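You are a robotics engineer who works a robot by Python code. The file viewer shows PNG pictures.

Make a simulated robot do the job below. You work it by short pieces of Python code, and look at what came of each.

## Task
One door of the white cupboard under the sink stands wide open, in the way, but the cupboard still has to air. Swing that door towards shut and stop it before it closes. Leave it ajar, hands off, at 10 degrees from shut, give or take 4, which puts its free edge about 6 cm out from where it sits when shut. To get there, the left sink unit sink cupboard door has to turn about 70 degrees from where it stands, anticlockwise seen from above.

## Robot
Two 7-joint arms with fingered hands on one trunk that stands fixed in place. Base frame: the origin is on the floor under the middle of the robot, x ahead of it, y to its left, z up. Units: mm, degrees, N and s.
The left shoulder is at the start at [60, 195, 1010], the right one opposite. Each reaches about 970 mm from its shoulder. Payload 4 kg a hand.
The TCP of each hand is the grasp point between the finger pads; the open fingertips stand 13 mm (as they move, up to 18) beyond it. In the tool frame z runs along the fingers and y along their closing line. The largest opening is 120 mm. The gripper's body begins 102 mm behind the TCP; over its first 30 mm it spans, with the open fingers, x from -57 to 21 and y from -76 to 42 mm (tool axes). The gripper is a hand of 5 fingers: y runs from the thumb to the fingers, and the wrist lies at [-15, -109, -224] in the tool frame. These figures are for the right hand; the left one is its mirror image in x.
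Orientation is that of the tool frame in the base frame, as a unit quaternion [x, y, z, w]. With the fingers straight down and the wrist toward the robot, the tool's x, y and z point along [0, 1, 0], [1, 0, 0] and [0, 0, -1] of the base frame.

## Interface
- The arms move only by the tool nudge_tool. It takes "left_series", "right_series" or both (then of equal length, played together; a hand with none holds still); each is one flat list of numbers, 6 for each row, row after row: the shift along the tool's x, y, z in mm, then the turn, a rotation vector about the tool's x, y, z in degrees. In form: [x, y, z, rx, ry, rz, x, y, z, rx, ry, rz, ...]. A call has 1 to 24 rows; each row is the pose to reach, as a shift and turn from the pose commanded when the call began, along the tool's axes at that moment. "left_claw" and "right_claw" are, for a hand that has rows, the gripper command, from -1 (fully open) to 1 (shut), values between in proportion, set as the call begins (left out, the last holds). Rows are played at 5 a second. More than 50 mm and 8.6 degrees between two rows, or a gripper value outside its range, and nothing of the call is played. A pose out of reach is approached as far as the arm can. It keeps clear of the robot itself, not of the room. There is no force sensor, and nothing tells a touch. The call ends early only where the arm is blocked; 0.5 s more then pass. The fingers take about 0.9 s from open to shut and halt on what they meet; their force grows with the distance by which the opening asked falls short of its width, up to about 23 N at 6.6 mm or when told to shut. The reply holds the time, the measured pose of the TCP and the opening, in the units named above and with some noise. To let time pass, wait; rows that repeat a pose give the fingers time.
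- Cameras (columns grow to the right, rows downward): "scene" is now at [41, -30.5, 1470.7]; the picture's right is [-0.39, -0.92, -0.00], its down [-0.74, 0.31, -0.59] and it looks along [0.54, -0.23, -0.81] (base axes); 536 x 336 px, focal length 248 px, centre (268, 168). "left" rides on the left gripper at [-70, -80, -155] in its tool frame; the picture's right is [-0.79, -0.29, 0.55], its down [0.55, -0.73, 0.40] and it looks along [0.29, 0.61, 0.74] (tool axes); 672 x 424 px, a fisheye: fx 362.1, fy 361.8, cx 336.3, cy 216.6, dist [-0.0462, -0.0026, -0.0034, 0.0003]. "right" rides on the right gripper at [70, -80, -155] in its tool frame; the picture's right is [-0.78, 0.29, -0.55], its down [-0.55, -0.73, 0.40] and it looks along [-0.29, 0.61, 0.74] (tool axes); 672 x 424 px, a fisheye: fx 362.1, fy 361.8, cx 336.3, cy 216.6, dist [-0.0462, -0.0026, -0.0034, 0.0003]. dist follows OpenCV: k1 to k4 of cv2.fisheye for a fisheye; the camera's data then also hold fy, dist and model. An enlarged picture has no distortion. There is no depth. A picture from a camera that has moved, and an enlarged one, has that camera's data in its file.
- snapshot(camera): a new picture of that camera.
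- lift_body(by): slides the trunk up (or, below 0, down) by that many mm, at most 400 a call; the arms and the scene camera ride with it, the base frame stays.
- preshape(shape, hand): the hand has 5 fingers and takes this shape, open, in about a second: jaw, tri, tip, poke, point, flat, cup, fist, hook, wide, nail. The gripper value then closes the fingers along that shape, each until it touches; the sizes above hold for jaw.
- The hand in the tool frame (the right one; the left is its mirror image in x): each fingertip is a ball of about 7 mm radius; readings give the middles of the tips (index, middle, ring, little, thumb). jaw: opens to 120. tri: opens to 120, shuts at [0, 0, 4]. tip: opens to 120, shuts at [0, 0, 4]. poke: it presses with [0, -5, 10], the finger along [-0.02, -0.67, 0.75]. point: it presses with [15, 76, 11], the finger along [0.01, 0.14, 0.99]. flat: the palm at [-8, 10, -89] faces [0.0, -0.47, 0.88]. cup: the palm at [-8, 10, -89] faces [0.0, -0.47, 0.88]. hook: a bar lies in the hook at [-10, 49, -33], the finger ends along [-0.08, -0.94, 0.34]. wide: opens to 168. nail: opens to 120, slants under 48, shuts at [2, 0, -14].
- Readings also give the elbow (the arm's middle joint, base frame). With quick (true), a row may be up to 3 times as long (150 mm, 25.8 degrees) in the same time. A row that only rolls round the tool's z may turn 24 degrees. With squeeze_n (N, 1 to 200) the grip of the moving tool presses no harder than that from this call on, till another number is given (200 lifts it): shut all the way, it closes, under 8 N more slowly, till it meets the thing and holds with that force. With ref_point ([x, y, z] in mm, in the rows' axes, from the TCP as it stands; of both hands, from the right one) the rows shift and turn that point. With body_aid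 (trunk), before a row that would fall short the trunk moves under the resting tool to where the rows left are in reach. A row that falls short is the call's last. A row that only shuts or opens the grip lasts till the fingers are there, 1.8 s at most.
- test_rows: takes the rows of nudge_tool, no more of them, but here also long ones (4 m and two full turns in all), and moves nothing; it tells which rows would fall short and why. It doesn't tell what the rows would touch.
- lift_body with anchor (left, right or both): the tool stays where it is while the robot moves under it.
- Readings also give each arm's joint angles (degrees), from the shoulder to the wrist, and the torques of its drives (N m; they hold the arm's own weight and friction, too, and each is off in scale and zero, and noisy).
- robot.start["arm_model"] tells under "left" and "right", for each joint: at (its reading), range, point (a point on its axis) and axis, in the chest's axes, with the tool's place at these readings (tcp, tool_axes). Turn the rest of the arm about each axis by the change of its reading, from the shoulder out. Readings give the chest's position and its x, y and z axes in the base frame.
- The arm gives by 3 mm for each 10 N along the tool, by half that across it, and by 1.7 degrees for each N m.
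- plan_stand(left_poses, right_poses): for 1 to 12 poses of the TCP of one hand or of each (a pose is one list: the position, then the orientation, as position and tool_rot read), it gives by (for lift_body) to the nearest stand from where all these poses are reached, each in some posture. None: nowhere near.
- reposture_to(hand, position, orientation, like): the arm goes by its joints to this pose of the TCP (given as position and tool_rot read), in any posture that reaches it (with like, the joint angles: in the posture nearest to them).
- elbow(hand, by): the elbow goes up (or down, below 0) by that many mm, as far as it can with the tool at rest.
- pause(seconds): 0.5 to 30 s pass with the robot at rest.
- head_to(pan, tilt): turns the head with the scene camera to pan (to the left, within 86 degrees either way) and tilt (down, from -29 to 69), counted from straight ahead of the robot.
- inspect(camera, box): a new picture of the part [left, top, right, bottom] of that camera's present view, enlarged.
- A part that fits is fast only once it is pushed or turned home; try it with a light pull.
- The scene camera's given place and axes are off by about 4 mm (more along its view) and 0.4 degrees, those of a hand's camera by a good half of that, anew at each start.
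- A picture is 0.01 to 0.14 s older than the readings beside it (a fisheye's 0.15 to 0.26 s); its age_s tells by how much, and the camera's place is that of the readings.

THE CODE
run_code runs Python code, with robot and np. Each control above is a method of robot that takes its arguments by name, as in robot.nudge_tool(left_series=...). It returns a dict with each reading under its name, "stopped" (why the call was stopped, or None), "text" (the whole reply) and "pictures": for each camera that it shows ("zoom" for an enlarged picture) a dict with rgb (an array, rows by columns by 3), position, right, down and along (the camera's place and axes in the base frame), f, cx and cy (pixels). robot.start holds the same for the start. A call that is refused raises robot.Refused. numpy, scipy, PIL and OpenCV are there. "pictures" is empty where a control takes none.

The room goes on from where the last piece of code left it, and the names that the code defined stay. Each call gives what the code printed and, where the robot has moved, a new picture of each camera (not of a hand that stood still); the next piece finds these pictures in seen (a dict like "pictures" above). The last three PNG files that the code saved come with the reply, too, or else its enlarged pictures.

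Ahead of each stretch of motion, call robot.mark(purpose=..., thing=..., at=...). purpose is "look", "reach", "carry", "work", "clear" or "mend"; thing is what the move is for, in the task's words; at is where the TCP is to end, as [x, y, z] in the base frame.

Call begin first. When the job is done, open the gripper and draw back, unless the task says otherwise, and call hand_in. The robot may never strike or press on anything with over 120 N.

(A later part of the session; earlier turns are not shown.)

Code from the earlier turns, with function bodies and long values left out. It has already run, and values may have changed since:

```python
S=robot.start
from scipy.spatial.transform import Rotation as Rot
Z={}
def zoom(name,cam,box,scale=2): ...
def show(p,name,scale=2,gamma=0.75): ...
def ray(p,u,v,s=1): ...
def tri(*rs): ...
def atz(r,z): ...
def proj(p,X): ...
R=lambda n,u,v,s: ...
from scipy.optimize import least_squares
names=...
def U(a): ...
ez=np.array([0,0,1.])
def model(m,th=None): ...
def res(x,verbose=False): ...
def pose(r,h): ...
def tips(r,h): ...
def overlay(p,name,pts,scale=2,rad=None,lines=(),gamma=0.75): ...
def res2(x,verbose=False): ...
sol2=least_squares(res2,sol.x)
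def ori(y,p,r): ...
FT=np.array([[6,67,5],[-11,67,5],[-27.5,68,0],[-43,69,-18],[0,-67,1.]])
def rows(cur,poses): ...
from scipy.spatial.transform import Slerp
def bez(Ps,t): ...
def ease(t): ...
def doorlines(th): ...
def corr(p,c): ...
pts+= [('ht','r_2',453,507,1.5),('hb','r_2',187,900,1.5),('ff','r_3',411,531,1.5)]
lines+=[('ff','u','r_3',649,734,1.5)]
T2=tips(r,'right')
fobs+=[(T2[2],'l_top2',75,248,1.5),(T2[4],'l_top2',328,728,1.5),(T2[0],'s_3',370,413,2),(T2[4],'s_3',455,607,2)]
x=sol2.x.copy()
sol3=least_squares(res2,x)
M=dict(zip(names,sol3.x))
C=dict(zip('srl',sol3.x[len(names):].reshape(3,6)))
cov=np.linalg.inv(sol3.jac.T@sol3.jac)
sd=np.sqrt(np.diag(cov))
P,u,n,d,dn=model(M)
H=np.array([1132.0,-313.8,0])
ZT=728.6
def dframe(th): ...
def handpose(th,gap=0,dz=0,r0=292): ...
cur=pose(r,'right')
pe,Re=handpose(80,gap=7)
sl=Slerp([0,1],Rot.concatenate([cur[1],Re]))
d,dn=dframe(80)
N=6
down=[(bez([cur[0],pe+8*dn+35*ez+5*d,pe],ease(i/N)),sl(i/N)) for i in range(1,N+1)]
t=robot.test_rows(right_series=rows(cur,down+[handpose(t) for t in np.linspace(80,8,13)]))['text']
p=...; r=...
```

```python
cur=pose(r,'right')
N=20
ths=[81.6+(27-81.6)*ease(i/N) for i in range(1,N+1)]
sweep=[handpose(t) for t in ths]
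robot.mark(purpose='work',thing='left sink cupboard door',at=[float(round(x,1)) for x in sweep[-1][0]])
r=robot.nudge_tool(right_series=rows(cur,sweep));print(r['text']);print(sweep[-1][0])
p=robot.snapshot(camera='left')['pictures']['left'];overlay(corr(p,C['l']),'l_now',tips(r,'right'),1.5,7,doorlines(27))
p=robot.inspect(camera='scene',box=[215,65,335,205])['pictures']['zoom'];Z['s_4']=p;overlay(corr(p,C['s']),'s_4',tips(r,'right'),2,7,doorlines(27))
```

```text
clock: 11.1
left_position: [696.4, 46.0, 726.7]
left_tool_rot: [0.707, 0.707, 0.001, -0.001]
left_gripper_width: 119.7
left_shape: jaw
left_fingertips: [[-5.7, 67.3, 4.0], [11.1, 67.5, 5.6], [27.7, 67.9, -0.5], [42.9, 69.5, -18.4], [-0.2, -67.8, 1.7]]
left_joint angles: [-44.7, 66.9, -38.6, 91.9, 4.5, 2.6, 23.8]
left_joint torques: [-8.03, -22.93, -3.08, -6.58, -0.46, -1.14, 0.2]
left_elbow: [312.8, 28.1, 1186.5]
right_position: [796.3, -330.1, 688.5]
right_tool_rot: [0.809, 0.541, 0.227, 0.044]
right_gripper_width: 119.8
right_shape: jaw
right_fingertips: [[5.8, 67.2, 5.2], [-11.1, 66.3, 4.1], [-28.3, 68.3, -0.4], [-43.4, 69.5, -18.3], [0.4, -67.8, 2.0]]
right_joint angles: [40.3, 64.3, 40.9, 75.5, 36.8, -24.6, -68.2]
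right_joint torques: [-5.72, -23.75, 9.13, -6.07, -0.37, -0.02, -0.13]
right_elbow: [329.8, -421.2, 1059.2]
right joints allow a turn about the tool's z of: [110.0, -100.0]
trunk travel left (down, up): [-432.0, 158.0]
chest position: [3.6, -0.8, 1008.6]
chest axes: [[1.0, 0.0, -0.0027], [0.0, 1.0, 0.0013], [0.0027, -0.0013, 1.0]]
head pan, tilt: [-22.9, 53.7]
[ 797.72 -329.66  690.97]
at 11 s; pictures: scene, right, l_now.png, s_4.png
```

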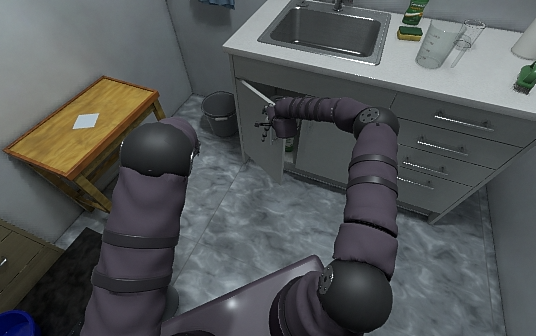

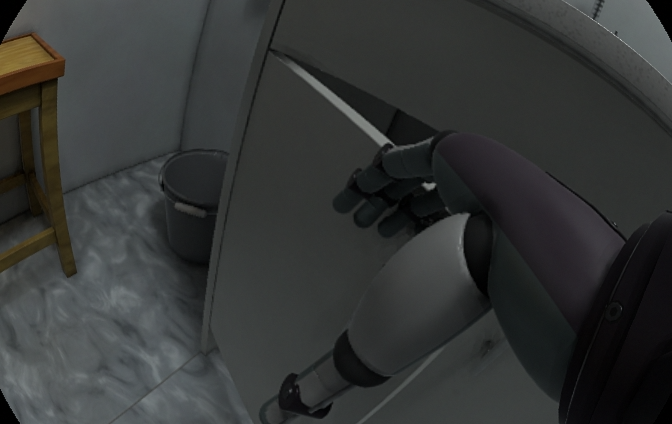

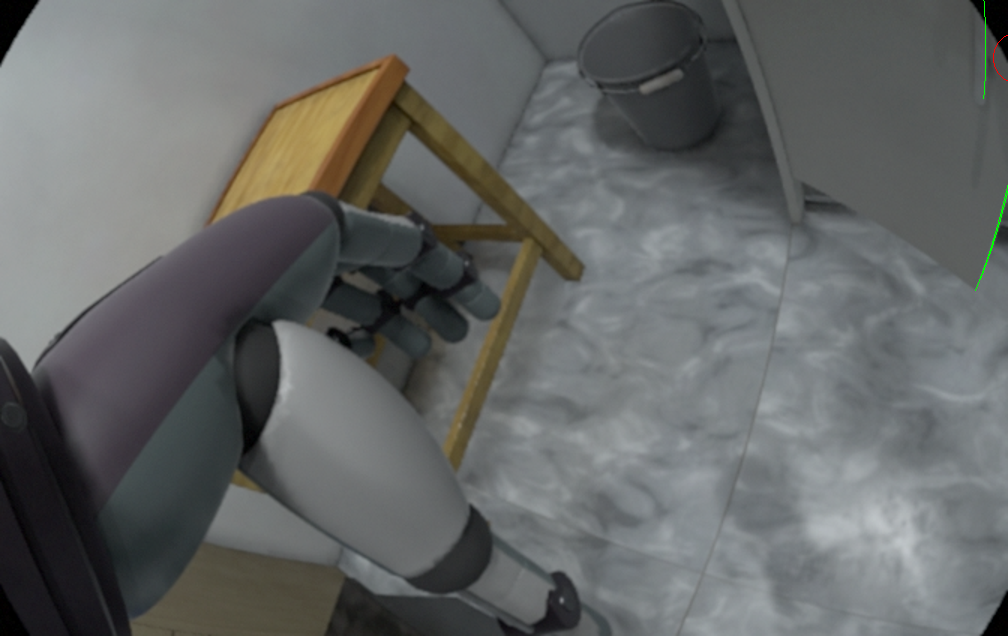

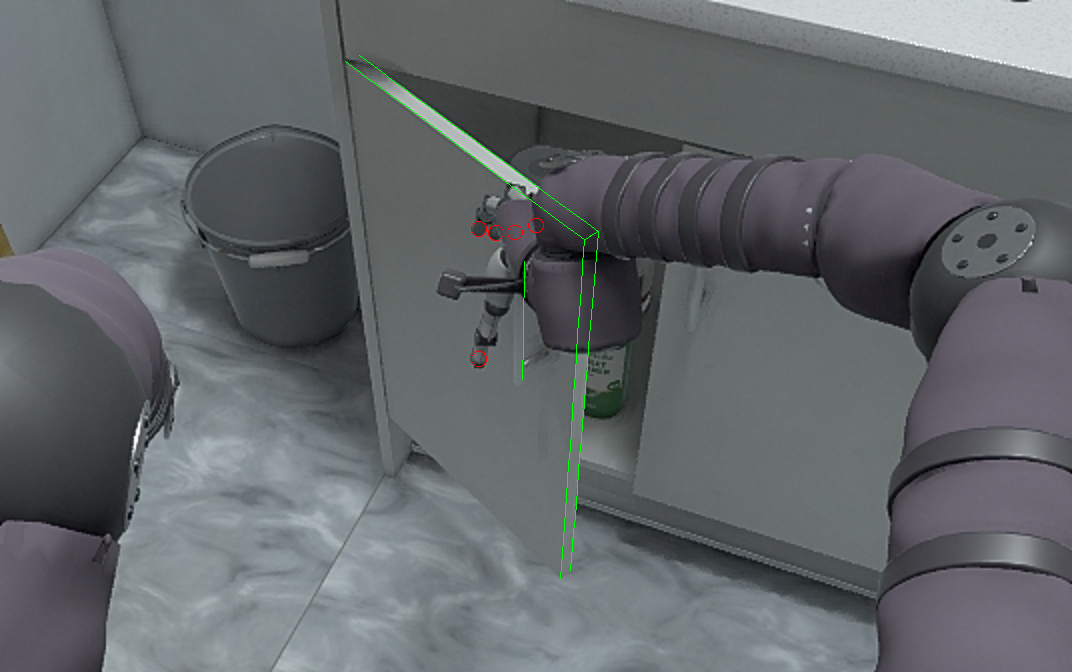

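```python
cur=pose(r,'right')
N=9
ths=[27+(10-27)*ease(i/N) for i in range(1,N+1)]
sweep=[handpose(t) for t in ths]
robot.mark(purpose='work',thing='left sink cupboard door',at=[float(round(x,1)) for x in sweep[-1][0]])
r=robot.nudge_tool(right_series=rows(cur,sweep));print(r['text']);print(sweep[-1][0])
p=robot.inspect(camera='right',box=[230,0,470,240])['pictures']['zoom'];Z['r_5']=p;overlay(corr(p,C['r']),'r_5',tips(r,'right'),1.5,7,doorlines(10))
p=robot.inspect(camera='scene',box=[215,65,335,205])['pictures']['zoom'];Z['s_5']=p;overlay(corr(p,C['s']),'s_5',tips(r,'right'),2,7,doorlines(10))
```

```text
clock: 14.1
left_position: [696.4, 46.0, 726.7]
left_tool_rot: [0.707, 0.707, 0.001, -0.001]
left_gripper_width: 119.7
left_shape: jaw
left_fingertips: [[-5.7, 67.3, 4.0], [11.1, 67.5, 5.6], [27.7, 67.9, -0.5], [42.9, 69.5, -18.4], [-0.2, -67.8, 1.7]]
left_joint angles: [-44.6, 67.1, -38.5, 91.9, 4.6, 2.4, 23.8]
left_joint torques: [-8.2, -22.6, -2.94, -6.27, -0.62, -1.19, 0.21]
left_elbow: [315.9, 24.2, 1190.4]
right_position: [840.9, -414.4, 687.9]
right_tool_rot: [0.829, 0.498, 0.241, 0.081]
right_gripper_width: 119.8
right_shape: jaw
right_fingertips: [[5.8, 67.2, 5.2], [-11.1, 66.3, 4.1], [-28.3, 68.3, -0.4], [-43.4, 69.5, -18.3], [0.4, -67.8, 2.0]]
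right_joint angles: [38.5, 69.4, 37.5, 58.1, 39.5, -18.5, -70.8]
right_joint torques: [-6.18, -26.39, 7.89, -6.51, -0.31, 0.04, -0.14]
right_elbow: [339.7, -409.7, 1037.7]
right joints allow a turn about the tool's z of: [80.0, -70.0]
trunk travel left (down, up): [-432.0, 158.0]
chest position: [3.7, -0.8, 1010.7]
chest axes: [[1.0, 0.0, -0.0028], [0.0, 1.0, 0.0014], [0.0028, -0.0014, 1.0]]
head pan, tilt: [-22.9, 53.7]
[ 841.61 -411.98  686.85]
at 14 s; pictures: scene, right, r_5.png, s_5.png
```

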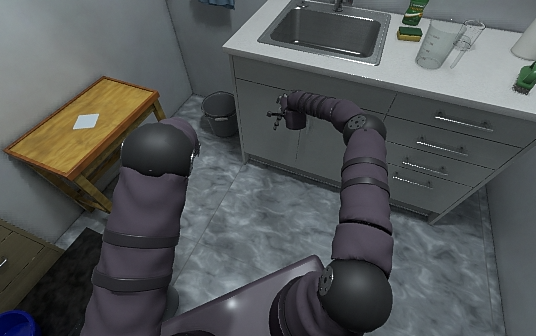

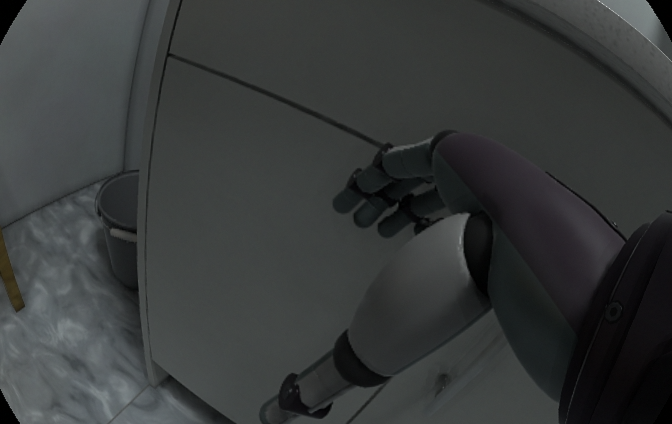

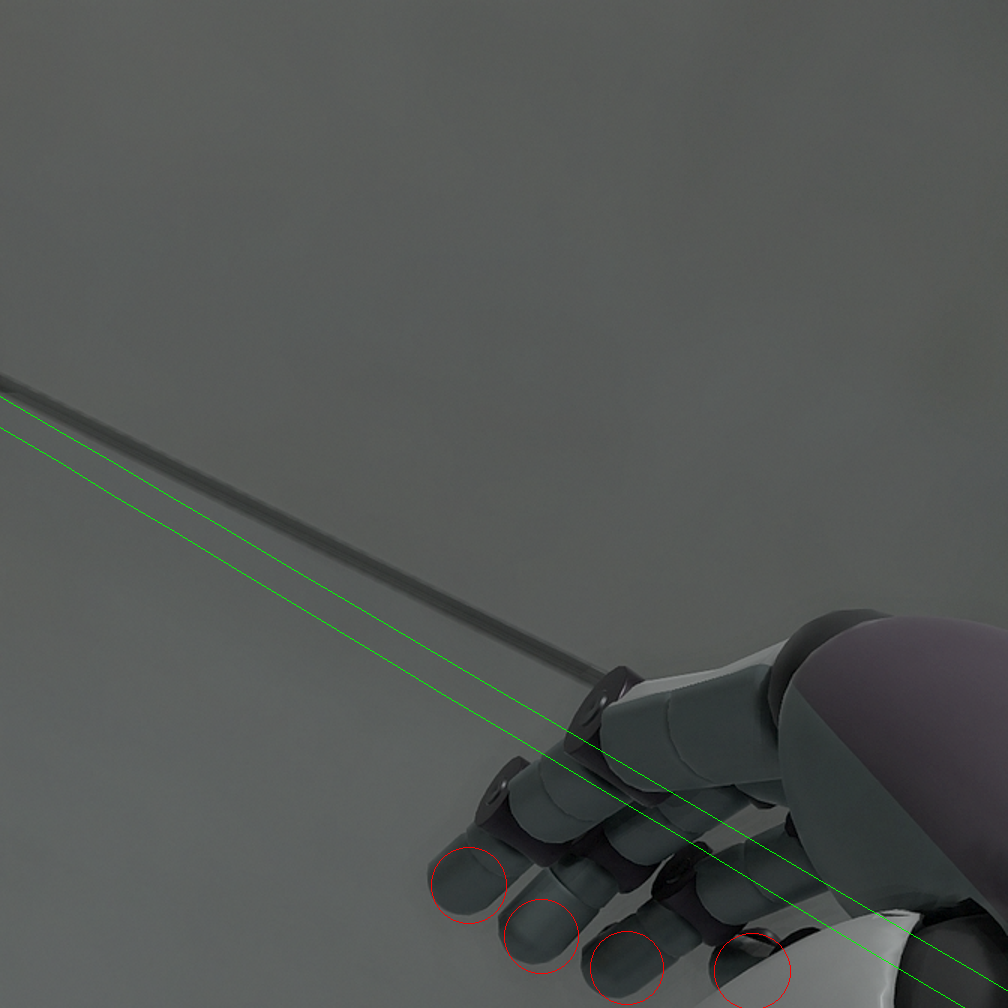

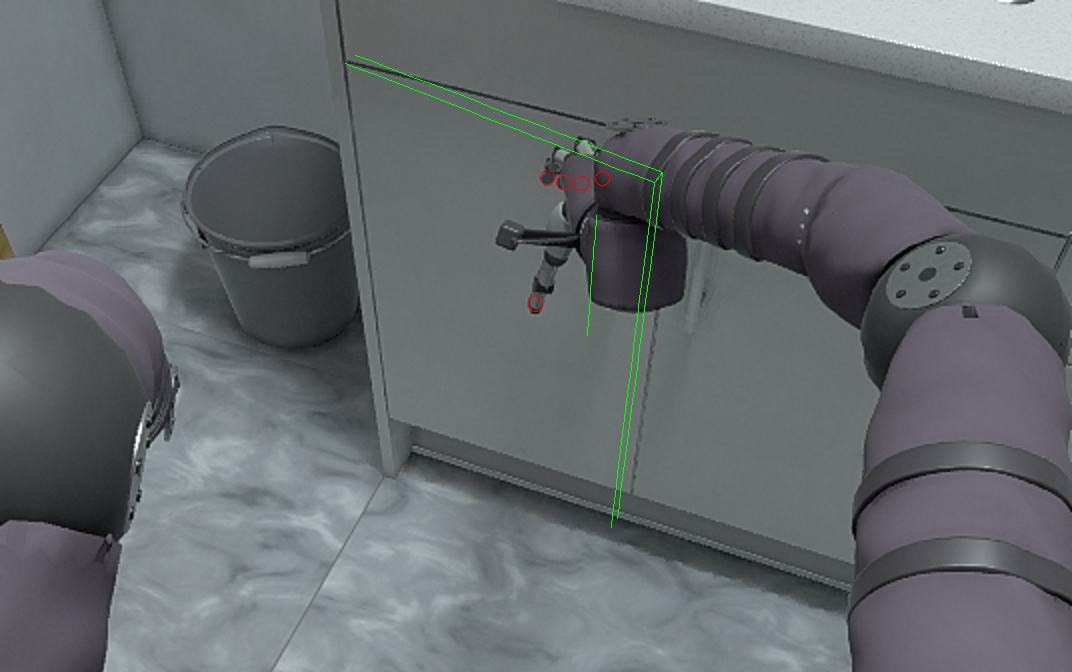

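```python
F=tips(r,'right')-H;d,dn=dframe(0)
print('tips r',F@d,'n',F@dn,'z',F[:,2],'angle at little tip',np.degrees(np.arctan2(F[3]@dn-9,F[3]@d)))
Tnow=tips(r,'right');r_shut=r
# post heights on the bar, from the earlier left zoom
def onbar(im,a,b,s,xy):
    o,dd=ray(corr(Z[im],C[im[0]]),a,b,s);t=((np.array(xy)-o[:2])@dd[:2])/(dd[:2]@dd[:2]);return o+t*dd
P,_,_,_,_=model(M)
for nm,a,b in(('top',268,571),('post1',305,662),('post2',491,1120),('bot',512,1172)): print(nm,onbar('l_top',a,b,2,P['ht'][:2]))
X=P['ht'];print('mm per px',np.dot(X-Z['l_top']['position'],Z['l_top']['along'])/Z['l_top']['f']/2)
for nm,cam,box,s in(('r_6','right',[130,20,230,120],1.2),('r_7','right',[330,290,520,424],1.5),('s_6','scene',[270,95,330,175],2)):
    p=robot.inspect(camera=cam,box=box)['pictures']['zoom'];Z[nm]=p;overlay(corr(p,C[nm[0]]),nm,[],s,7,doorlines(0))
```

```text
tips r [255.81 271.42 288.08 308.62 290.49] n [ 73.91  69.27  62.81  61.32 194.8 ] z [710.38 705.61 704.79 716.01 660.9 ] angle at little tip 9.621761053167903
top [886.05 -95.39 696.77]
post1 [886.07 -95.32 678.44]
post2 [886.2  -94.8  550.24]
bot [886.23 -94.7  530.23]
mm per px 0.1612217163395887
at 14 s; pictures: r_6.png, r_7.png, s_6.png
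```

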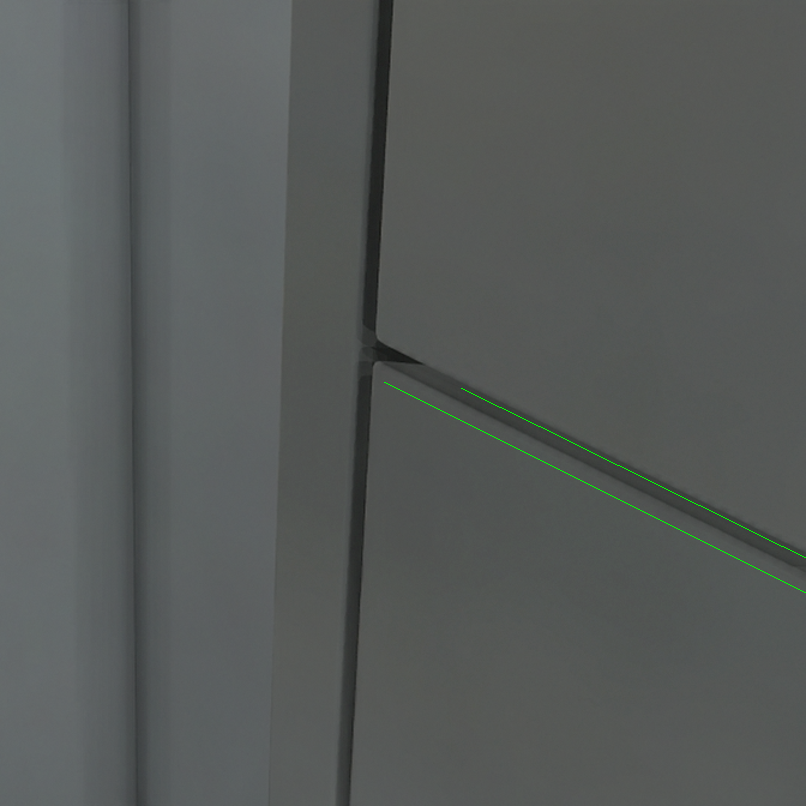

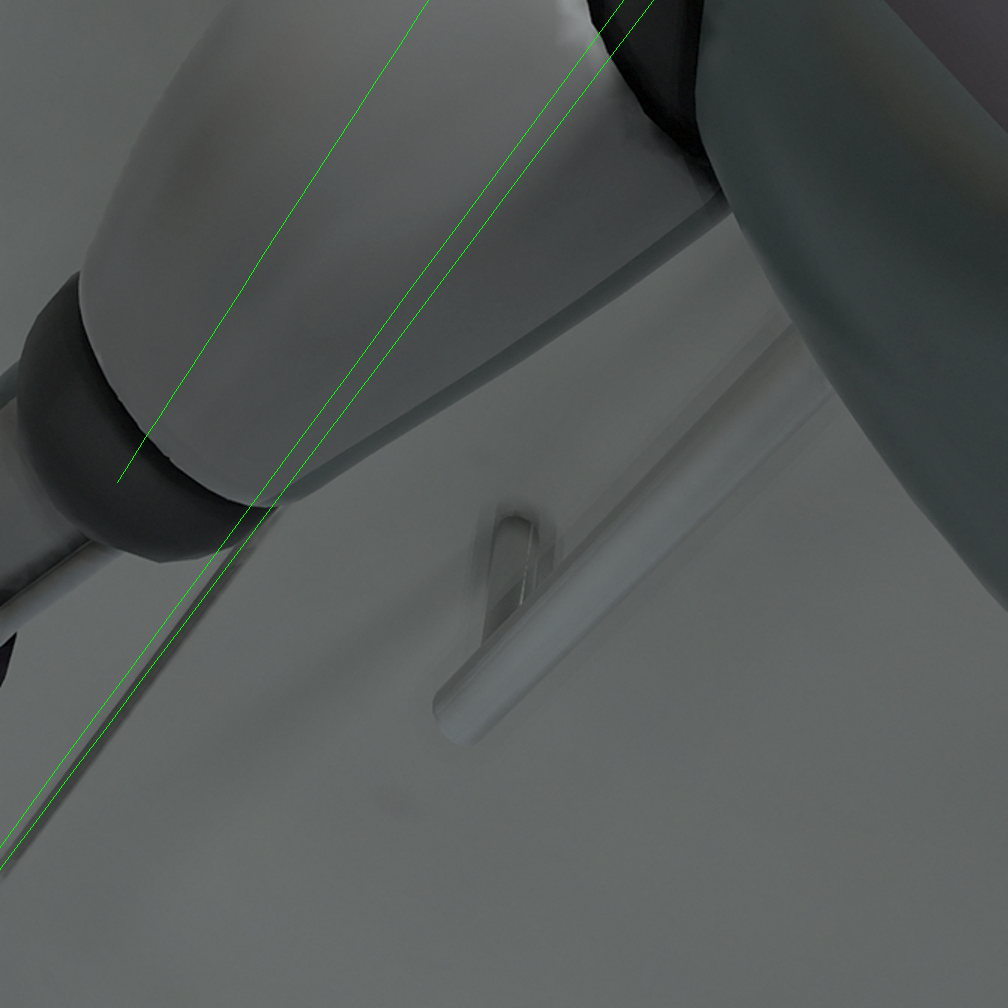

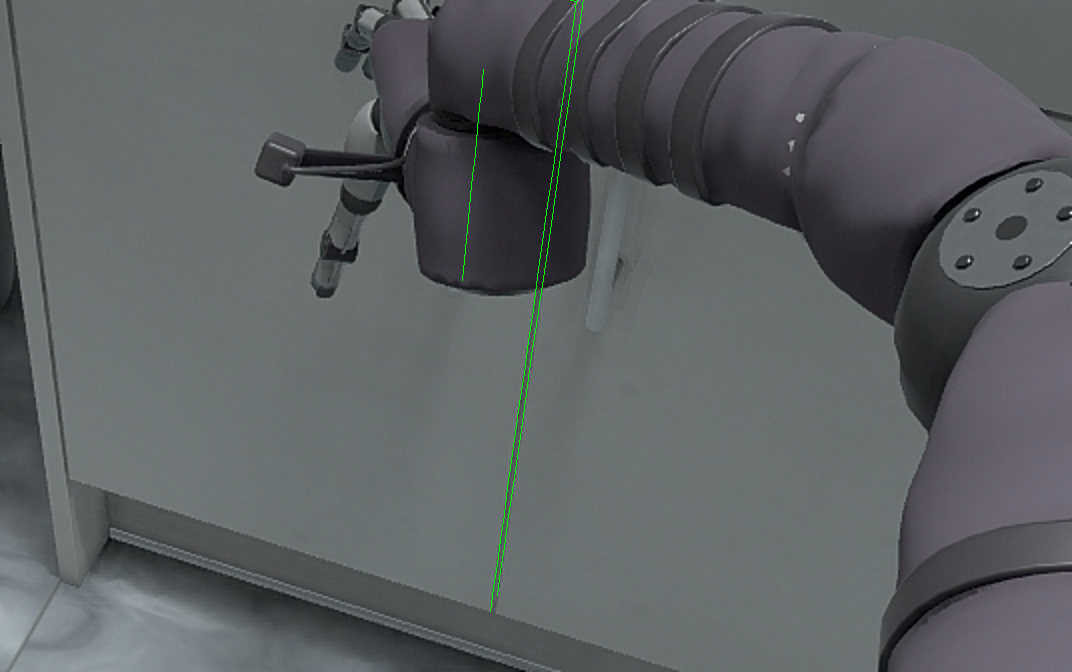

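```python
_model=model
def model(m,th=None):
    P,u,n,d,dn=_model(m,th)
    O=np.array([m['ox'],m['oy'],0])
    P['tho0']=O+m['ztop']*ez
    P['nht']=O+(2*m['W']+3-m['hr'])*u+m['hn']*n+m['hz1']*ez
    P['nhb']=O+(2*m['W']+3-m['hr'])*u+m['hn']*n+m['hz0']*ez
    P['gap']=O+(m['W']+1.5)*u+m['zbot']*ez
    return P,u,n,d,dn
pts=[q for q in pts if q[0] not in('shelf','pl')]
lines=[q for q in lines if q[0] not in('shelf','pl')]
pts+=[('tho0','r_6',374,362,1.2),('ff','r_6',377,342,1.2),('nhb','r_7',457,720,1.5),('nhb','s_6',596,323,2),('nht','s_r',423,277,2),('nhb','s_r',385,490,2),('gap','s_6',494,611,2)]
lines+=[('tho0','u','r_6',804,580,1.2),('tho0','u','r_5',588,683,1.5),('gap','z','r_7',275,510,1.5),('gap','z','r_7',4,872,1.5),('nhb','z','r_7',815,352,1.5)]
sol4=least_squares(res2,sol3.x)
M=dict(zip(names,sol4.x));C=dict(zip('srl',sol4.x[len(names):].reshape(3,6)))
print({k:round(float(v),1) for k,v in M.items()});print(C);res2(sol4.x,True)
P,u,n,d,dn=model(M);print(P)
O=np.array([M['ox'],M['oy'],0]);bar0=O+M['hr']*u+M['hn']*n+M['hz1']*ez;print('bar top when shut',bar0)
# finger joints in the tool frame: right camera is fixed to the tool; left view taken at the lowered pose
pd,Rd=np.array([844.5,-91.9,710.6]),Rot.from_quat([0.691,0.701,0.149,-0.098])
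p2,R2=np.array([811.7,-60.7,754.0]),Rd
def totool(rr,p,Rm): return Rm.inv().apply(rr[0]-p),Rm.inv().apply(rr[1])
ps,Rs=pose(S,'right')
for nm,a,b in(('index DIP side',(462,192),(27,266)),('index PIP side',(540,127),(12,103)),('ring DIP side',(607,255),(180,152)),('index tip',(434,255),(78,362))):
    print(nm,tri(totool(R('r_h',*a,1.5),ps,Rs),totool(ray(corr(Z['l_top3'],C['l']),*b,1.5),pd,Rd)))
```

```text
{'ox': 1126.9, 'oy': -311.0, 'phi': -135.0, 'ztop': 733.3, 'zbot': 156.4, 'W': 364.4, 'T': 17.3, 'th': 79.8, 'du': -0.4, 'dn': 0.7, 'hr': 320.6, 'hn': 38.1, 'hz1': 698.8, 'hz0': 532.1, 'zs': -23193.0, 'su': -390505.2, 'sn': 15197.1, 'pn': -52231.6, 'cu': -23.2, 'cn': 38.7, 'cz': 910.0, 'fu': -8.7, 'fn': -3.3}
{'s': array([ 0.93, -3.16,  5.08,  0.15, -0.13,  0.15]), 'r': array([ 1.06,  0.19, -3.67,  0.37, -0.04, -0.05]), 'l': array([ 3.71, -2.08, -0.32, -0.01, -0.14, -0.36])}
tfo s_top [-0.01 -0.9 ]
tfo l_top [0.17 0.25]
tfi s_top [ 0.12 -0.29]
tfi l_top [-0.83 -0.62]
ht s_top [-0.01 -0.25]
ht l_top [-0.25  0.43]
hb s_bot [ 0.72 -0.38]
hb l_top [ 1.24 -0.43]
bfi s_bot [ 1.17 -0.08]
bfi r_bot [-1.6   0.46]
bfi l_bot [1.36 0.77]
bfo s_bot [0.46 0.11]
bfo r_bot [-0.71 -1.07]
bfo l_bot [-1.3   0.18]
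ff s_top [0.45 0.51]
ff r_top [-0.14  0.78]
foot s_bot [-1.05  0.34]
foot r_bot [0.43 0.25]
rt s_r [ 0.27 -0.29]
rb s_base [0.07 0.21]
rb l_bot [-0.69 -1.14]
rb r_rd [ 0.4  -0.55]
ctr s_ctr [-0.26  0.02]
ctr r_ctr [0.16 0.05]
ht r_2 [-0.04 -0.82]
hb r_2 [0.09 0.73]
ff r_3 [-2.17 -0.2 ]
tho0 r_6 [0.54 0.13]
ff r_6 [-0.62  1.46]
nhb r_7 [-0.49 -0.32]
nhb s_6 [-0.6  -0.27]
nht s_r [-0.67  0.48]
nhb s_r [-0.1  -0.63]
gap s_6 [0.03 0.39]
ff u s_r -0.37
ff u r_top 0.38
ctr u s_ctr -0.18
rb u s_base 0.18
rb u r_rd -0.03
rb z r_rd -0.2
tfo d s_top 0.2
tfi d s_top -0.01
tfo d l_top 1.24
tfi d l_top 0.36
tfi d r_top -3.26
tfi d r_top -1.63
tfo d r_top -0.15
tfo d r_top -4.77
bfi d r_bot 0.17
bfi d l_bot 0.08
bfi d s_bot -1.03
bfi z r_bot -0.52
bfo z r_bot 0.08
ff u r_3 0.15
tho0 u r_6 1.81
tho0 u r_5 -0.81
gap z r_7 -0.95
gap z r_7 -0.24
nhb z r_7 -1.75
s_h [-0.31 -0.06 -0.17]
s_h [ 0.09 -0.6   0.33]
s_h [ 0.19  0.74 -0.23]
s_h [-0.4  -0.71  0.13]
l_h [-0.22 -0.23 -0.3 ]
l_h [ 0.81 -1.1   0.17]
l_h [ 0.22 -0.25  0.05]
l_h [-1.67  0.05 -0.09]
r_h [-0.82 -0.18 -0.68]
r_h [-1.22 -0.66 -0.8 ]
r_h [-0.98 -0.38 -0.7 ]
r_h [-1.66  1.21 -0.66]
l_top2 [0.6  0.58 0.94]
l_top2 [-0.17 -0.6  -0.01]
s_3 [-0.11 -0.99 -0.09]
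s_3 [-0.29 -1.03 -0.24]
{'tfo': array([ 827.61, -102.01,  733.26]), 'tfi': array([ 817.72, -116.21,  733.26]), 'bfo': array([ 827.61, -102.01,  156.43]), 'bfi': array([ 817.72, -116.21,  156.43]), 'tho': array([1126.64, -310.2 ,  733.26]), 'thi': array([1116.76, -324.4 ,  733.26]), 'ht': array([885.31, -95.73, 698.81]), 'hb': array([885.31, -95.73, 532.15]), 'ff': array([1126.86, -310.96,  736.26]), 'rt': array([ 866.99, -570.64,  733.26]), 'rb': array([ 866.99, -570.64,  156.43]), 'shelf': array([266613.31, 286468.12, -23192.97]), 'pl': array([314275.36, 238771.65,      0.  ]), 'foot': array([1135.29, -307.13,    0.  ]), 'ctr': array([1115.94, -267.23,  910.03]), 'tho0': array([1126.86, -310.96,  733.26]), 'nht': array([ 809.09, -574.61,  698.81]), 'nhb': array([ 809.09, -574.61,  532.15]), 'gap': array([ 868.05, -569.58,  156.43])}
bar top when shut [ 873.13 -510.62  698.81]
index DIP side (array([ 16.97,  59.2 , -21.76]), [2.1, 2.1])
index PIP side (array([ 19.82,  52.14, -51.47]), [2.0, 2.0])
ring DIP side (array([-15.62,  61.14, -29.45]), [0.5, 0.5])
index tip (array([ 7.31, 62.4 ,  1.83]), [1.0, 1.0])
at 14 s; pictures: none, as the robot has not moved
```

```python
H=np.array([M['ox'],M['oy'],0]);ZT=M['ztop'];HR=M['hr']+1;HN=M['hn'];HZ=M['hz1']
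def dframe(th): return U(M['phi']-th),U(M['phi']-90-th)
FT=np.array(r['right_fingertips'])
MID=(FT[1]+FT[2])/2
def hook(th,nn,z,rr=None,k=0.6):
    Rm=ori(-40-k*th,14,15);d,dn=dframe(th)
    return H+(HR if rr is None else rr)*d+nn*dn+z*ez-Rm.apply(MID),Rm
cur=pose(r,'right');d,dn=dframe(0)
ph,Rh=hook(0,22,HZ+17)
sl=Slerp([0,1],Rot.concatenate([cur[1],Rh]))
m0=cur[0]+cur[1].apply(MID);m1=ph+Rh.apply(MID)
N=7;hov=[]
for i in range(1,N+1):
    s=ease(i/N);Rm=sl(s);hov.append((bez([m0,(m0+m1)/2+12*ez,m1],s)-Rm.apply(MID),Rm))
for p,Rm in hov+[hook(0,17,HZ-9)]:
    F=p+Rm.apply(FT)-H;print(p,'r',F@d,'n',F@dn,'z',F[:,2])
t=robot.test_rows(right_series=rows(cur,hov+[hook(0,17,HZ-9),hook(6,24,HZ-9),hook(13,24,HZ-9)]))['text'];print(t)
if 'every row is in reach' in t:
    robot.mark(purpose='mend',thing='handle of the left sink cupboard door',at=[float(round(x,1)) for x in ph])
    r=robot.nudge_tool(right_series=rows(cur,hov));print(r['text']);print(ph)
    for nm,cam,box,s in(('r_8','right',[290,150,450,310],1.5),('s_8','scene',[265,85,325,145],2)):
        p=robot.inspect(camera=cam,box=box)['pictures']['zoom'];Z[nm]=p;overlay(corr(p,C[nm[0]]),nm,tips(r,'right'),s,7,doorlines(0))
```

```text
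[ 841.03 -417.2   690.19] r [256.33 272.01 288.75 309.24 289.89] n [ 66.42  62.    55.73  54.4  188.04] z [712.14 707.43 706.66 717.99 663.69]
[ 841.4  -424.43  695.42] r [262.32 278.17 295.07 315.41 293.66] n [ 60.18  56.21  50.37  49.32 183.41] z [715.97 711.43 710.81 722.43 670.2 ]
[ 841.99 -434.35  700.95] r [270.53 286.6  303.69 323.81 298.72] n [ 51.64  48.31  43.03  42.36 176.92] z [719.61 715.3  714.9  726.92 677.46]
[ 842.75 -445.22  704.85] r [279.53 295.79 313.07 332.93 304.11] n [ 42.34  39.69  35.03  34.75 169.62] z [721.45 717.43 717.29 729.74 683.25]
[ 843.54 -455.24  706.47] r [287.83 304.25 321.66 341.27 308.97] n [ 33.8   31.78  27.69  27.75 162.71] z [721.2  717.46 717.57 730.43 686.58]
[ 844.18 -462.61  706.47] r [293.92 310.43 327.94 347.35 312.46] n [ 27.56  26.    22.32  22.62 157.54] z [719.84 716.32 716.63 729.78 687.82]
[ 844.44 -465.47  706.2 ] r [296.29 312.84 330.37 349.7  313.81] n [ 25.14  23.76  20.24  20.63 155.51] z [719.05 715.61 716.   729.27 688.03]
[ 847.97 -469.01  680.2 ] r [296.29 312.84 330.37 349.7  313.81] n [ 20.14  18.76  15.24  15.63 150.51] z [693.05 689.61 690.   703.27 662.03]
every row is in reach
right fingertips at the last pose, as now bent (base frame): [[860.0, -441.0, 694.0], [849.0, -453.0, 690.0], [836.0, -465.0, 690.0], [820.0, -476.0, 704.0], [768.0, -349.0, 663.0]]
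clock: 16.0
left_position: [696.4, 46.0, 726.7]
left_tool_rot: [0.707, 0.707, 0.001, -0.001]
left_gripper_width: 119.7
left_shape: jaw
left_fingertips: [[-5.7, 67.3, 4.0], [11.1, 67.5, 5.6], [27.7, 67.9, -0.5], [42.9, 69.5, -18.4], [-0.2, -67.8, 1.7]]
left_joint angles: [-44.7, 66.9, -38.6, 91.9, 4.5, 2.6, 23.8]
left_joint torques: [-8.06, -22.7, -3.62, -6.32, -0.59, -1.12, 0.23]
left_elbow: [315.9, 28.9, 1191.3]
right_position: [845.3, -464.9, 706.2]
right_tool_rot: [0.885, 0.431, 0.166, 0.056]
right_gripper_width: 119.8
right_shape: jaw
right_fingertips: [[5.8, 67.2, 5.2], [-11.1, 66.3, 4.1], [-28.3, 68.3, -0.4], [-43.4, 69.5, -18.3], [0.4, -67.8, 2.0]]
right_joint angles: [33.3, 69.5, 25.2, 41.8, 94.8, -20.7, -114.3]
right_joint torques: [-6.57, -26.53, 5.98, -8.98, 0.5, 0.94, -0.24]
right_elbow: [355.7, -390.9, 1038.5]
right joints allow a turn about the tool's z of: [40.0, -10.0]
trunk travel left (down, up): [-432.0, 158.0]
chest position: [4.0, -1.1, 1008.8]
chest axes: [[1.0, 0.0, -0.0029], [0.0, 1.0, 0.0014], [0.0029, -0.0014, 1.0]]
head pan, tilt: [-22.9, 53.7]
[ 844.44 -465.47  706.2 ]
at 16 s; pictures: scene, right, r_8.png, s_8.png
```

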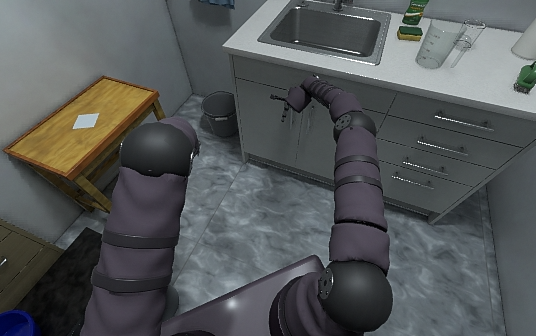

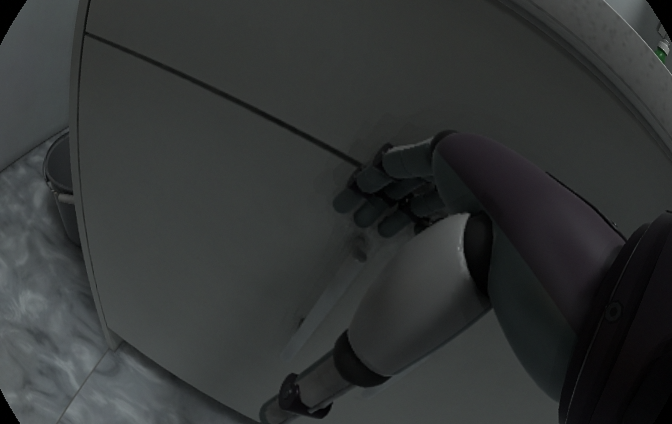

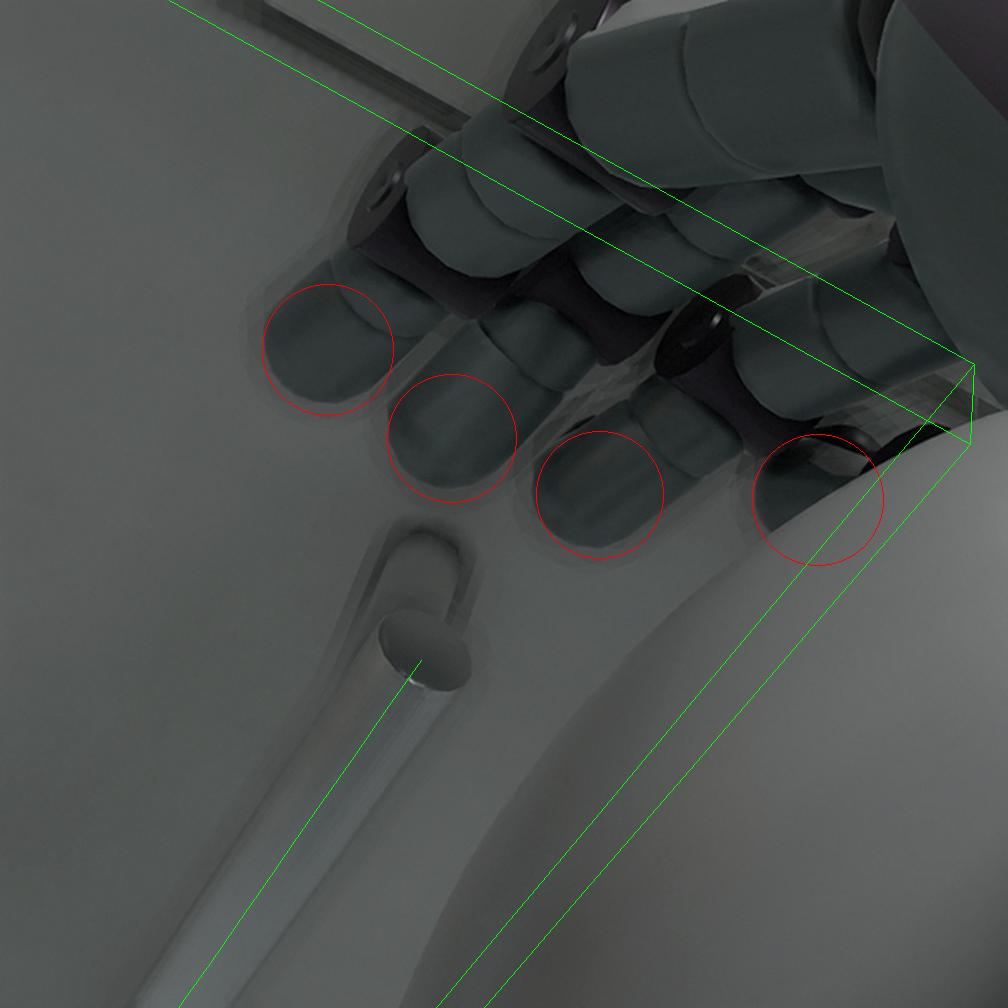

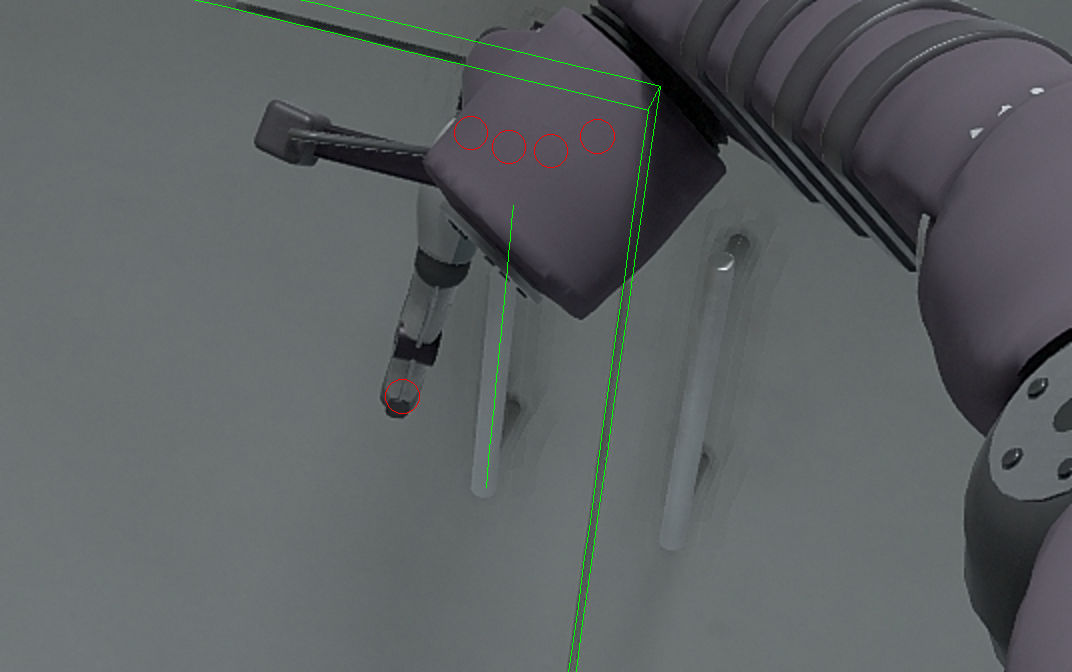

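```python
_model2=model
def model(m,th=None):
    P,u,n,d,dn=_model2(m,th)
    O=np.array([m['ox'],m['oy'],0])
    P['ht0']=O+m['hr']*u+m['hn']*n+m['hz1']*ez;P['hb0']=O+m['hr']*u+m['hn']*n+m['hz0']*ez
    P['pb0']=O+m['hr']*u+(m['hz1']-19.3)*ez
    return P,u,n,d,dn
pts+=[('ht0','r_8',425,650,1.5),('pb0','r_8',422,567,1.5),('hb0','s_8',483,488,2),('nht','s_8',723,261,2),('nhb','s_8',672,540,2)]
lines+=[('tho0','u','r_8',222,4,1.5),('tho0','u','r_8',438,126,1.5),('ht0','z','r_8',186,1004,1.5),('tho0','u','s_8',460,64,2)]
T3=tips(r,'right');fobs+=[(T3[0],'r_8',327,338,1.5),(T3[1],'r_8',451,425,1.5),(T3[2],'r_8',598,484,1.5),(T3[4],'s_8',399,399,2)]
x=sol4.x.copy()
for k in('zs','su','sn','pn'): x[names.index(k)]=0
sol5=least_squares(res2,x)
M=dict(zip(names,sol5.x));C=dict(zip('srl',sol5.x[len(names):].reshape(3,6)))
print({k:round(float(v),1) for k,v in M.items()});print(C);res2(sol5.x,True)
P,u,n,d,dn=model(M);print('bar top',P['ht0'])
O=np.array([M['ox'],M['oy'],0]);F=T3-O;print('tips r',F@u,'n',F@n,'z',F[:,2])
p=robot.inspect(camera='right',box=[255,290,345,380])['pictures']['zoom'];Z['r_9']=p;overlay(corr(p,C['r']),'r_9',[P['hb0']],1.5,6,[],gamma=0.6)
```

```text
{'ox': 1127.4, 'oy': -311.2, 'phi': -134.9, 'ztop': 732.7, 'zbot': 155.0, 'W': 364.7, 'T': 17.4, 'th': 79.9, 'du': -0.7, 'dn': 0.6, 'hr': 320.7, 'hn': 38.2, 'hz1': 697.7, 'hz0': 530.6, 'zs': -30145300.3, 'su': 17458877.0, 'sn': 60279355.5, 'pn': -43845472.8, 'cu': -23.6, 'cn': 38.5, 'cz': 909.7, 'fu': -8.2, 'fn': -3.1}
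{'s': array([ 0.86, -3.08,  4.39,  0.15, -0.1 ,  0.11]), 'r': array([ 0.81,  0.7 , -3.02,  0.4 , -0.01, -0.07]), 'l': array([ 4.  , -2.03, -0.04, -0.03, -0.14, -0.39])}
tfo s_top [-0.02 -0.91]
tfo l_top [-0.03  0.09]
tfi s_top [ 0.14 -0.29]
tfi l_top [-0.88 -0.84]
ht s_top [ 0.07 -0.09]
ht l_top [0.19 1.15]
hb s_bot [ 0.71 -0.17]
hb l_top [ 1.42 -0.09]
bfi s_bot [ 0.9  -0.03]
bfi r_bot [-2.14  0.73]
bfi l_bot [1.18 0.63]
bfo s_bot [0.17 0.16]
bfo r_bot [-1.28 -0.84]
bfo l_bot [-1.53  0.04]
ff s_top [0.53 0.71]
ff r_top [-0.21  1.14]
foot s_bot [-1.2   0.16]
foot r_bot [0.34 0.34]
rt s_r [ 0.4  -0.25]
rb s_base [-0.1  0.2]
rb l_bot [-0.69 -1.61]
rb r_rd [ 0.38 -0.16]
ctr s_ctr [-0.28  0.11]
ctr r_ctr [0.15 0.05]
ht r_2 [ 0.23 -1.47]
hb r_2 [0.01 0.49]
ff r_3 [-2.17 -0.29]
tho0 r_6 [ 0.76 -0.33]
ff r_6 [-0.39  1.01]
nhb r_7 [-0.14 -0.62]
nhb s_6 [-0.44  0.12]
nht s_r [-0.38  0.87]
nhb s_r [ 0.06 -0.23]
gap s_6 [-0.14  0.39]
ht0 r_8 [-0.22  2.  ]
pb0 r_8 [ 2.54 -3.  ]
hb0 s_8 [1.39 0.03]
nht s_8 [-0.66 -0.87]
nhb s_8 [-0.18 -0.13]
ff u s_r -0.29
ff u r_top 0.55
ctr u s_ctr -0.08
rb u s_base 0.37
rb u r_rd 0.13
rb z r_rd -0.64
tfo d s_top 0.16
tfi d s_top -0.03
tfo d l_top 1.11
tfi d l_top 0.32
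tfi d r_top -3.38
tfi d r_top -1.54
tfo d r_top -0.08
tfo d r_top -4.92
bfi d r_bot 0.32
bfi d l_bot -0.02
bfi d s_bot -1.28
bfi z r_bot -0.46
bfo z r_bot 0.21
ff u r_3 0.32
tho0 u r_6 2.39
tho0 u r_5 0.09
gap z r_7 -0.66
gap z r_7 0.0
nhb z r_7 -1.75
tho0 u r_8 -6.52
tho0 u r_8 -5.67
ht0 z r_8 1.74
tho0 u s_8 0.16
s_h [-0.58  0.02 -0.39]
s_h [-0.19 -0.53  0.11]
s_h [-0.11  0.79 -0.45]
s_h [-0.75 -0.54 -0.1 ]
l_h [-0.37  0.05 -0.32]
l_h [ 0.63 -0.83  0.14]
l_h [0.02 0.03 0.03]
l_h [-1.95  0.08 -0.1 ]
r_h [-0.83  0.23 -0.85]
r_h [-1.18 -0.27 -0.96]
r_h [-0.89  0.   -0.85]
r_h [-1.66  1.21 -0.66]
l_top2 [0.7  0.92 0.98]
l_top2 [-0.14 -0.37 -0.04]
s_3 [-0.11 -0.84 -0.1 ]
s_3 [-0.33 -0.85 -0.29]
r_8 [-0.21 -0.71  0.53]
r_8 [-0.3  -0.87  0.68]
r_8 [-0.09 -0.64  0.7 ]
s_8 [1.04 0.46 0.77]
bar top [ 874.02 -511.41  697.68]
tips r [295.3  311.88 329.42 348.67 312.81] n [ 26.16  24.8   21.31  21.73 156.52] z [719.03 715.69 716.17 729.56 687.99]
at 16 s; pictures: r_9.png
```

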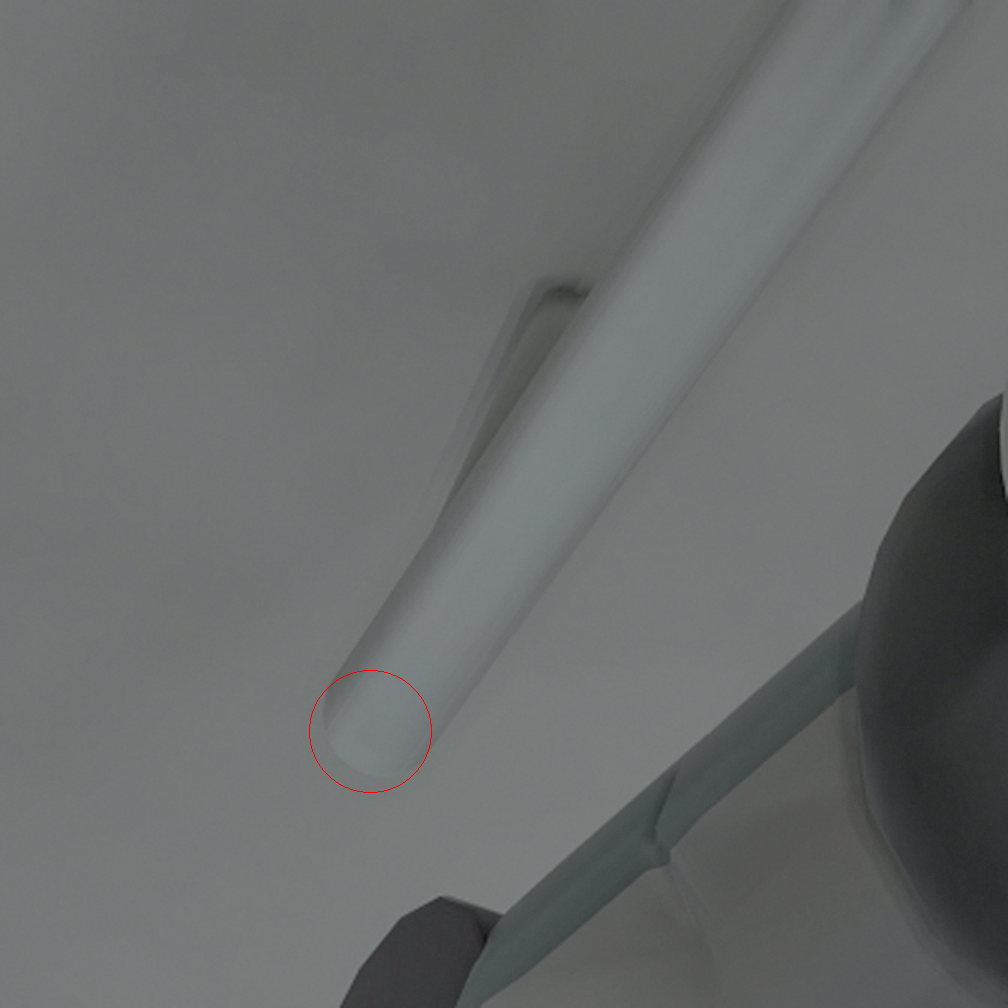

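```python
H=np.array([M['ox'],M['oy'],0]);HR=M['hr'];HN=M['hn'];HZ=M['hz1']
cur=pose(r,'right')
pe,Re=hook(0,18.5,HZ-8.5)
N=4
dwn=[(bez([cur[0],pe+18*ez,pe],ease(i/N)),Re) for i in range(1,N+1)]
robot.mark(purpose='mend',thing='handle of the left sink cupboard door',at=[float(round(x,1)) for x in pe])
r=robot.nudge_tool(right_series=rows(cur,dwn));print(r['text']);print(pe)
F=tips(r,'right')-H;print('tips r',F@u,'n',F@n,'z',F[:,2])
p=robot.inspect(camera='right',box=[310,160,440,290])['pictures']['zoom'];Z['r_10']=p;overlay(corr(p,C['r']),'r_10',[P['ht0']],1.5,6,[],gamma=0.55)
```

```text
clock: 17.6
left_position: [696.4, 46.0, 726.7]
left_tool_rot: [0.707, 0.707, 0.001, -0.001]
left_gripper_width: 119.7
left_shape: jaw
left_fingertips: [[-5.7, 67.3, 4.0], [11.1, 67.5, 5.6], [27.7, 67.9, -0.5], [42.9, 69.5, -18.4], [-0.2, -67.8, 1.7]]
left_joint angles: [-44.7, 66.9, -38.6, 91.9, 4.5, 2.6, 23.8]
left_joint torques: [-8.19, -22.39, -3.16, -6.44, -0.53, -1.06, 0.09]
left_elbow: [315.9, 28.9, 1191.3]
right_position: [849.5, -467.0, 680.0]
right_tool_rot: [0.887, 0.427, 0.168, 0.053]
right_gripper_width: 119.8
right_shape: jaw
right_fingertips: [[5.8, 67.2, 5.2], [-11.1, 66.3, 4.1], [-28.3, 68.3, -0.4], [-43.4, 69.5, -18.3], [0.4, -67.8, 2.0]]
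right_joint angles: [33.6, 74.2, 26.4, 36.5, 96.0, -19.7, -117.3]
right_joint torques: [-7.13, -27.57, 5.07, -7.96, 0.39, 0.92, -0.16]
right_elbow: [357.9, -382.6, 1009.0]
right joints allow a turn about the tool's z of: [40.0, -10.0]
trunk travel left (down, up): [-432.0, 158.0]
chest position: [4.0, -1.1, 1008.8]
chest axes: [[1.0, 0.0, -0.0029], [0.0, 1.0, 0.0014], [0.0029, -0.0014, 1.0]]
head pan, tilt: [-22.9, 53.7]
[ 848.59 -468.05  679.58]
tips r [294.4  310.96 328.53 347.87 310.71] n [ 21.54  20.32  16.96  17.46 152.2 ] z [692.55 689.09 689.44 702.7  662.13]
at 18 s; pictures: scene, right, r_10.png
```

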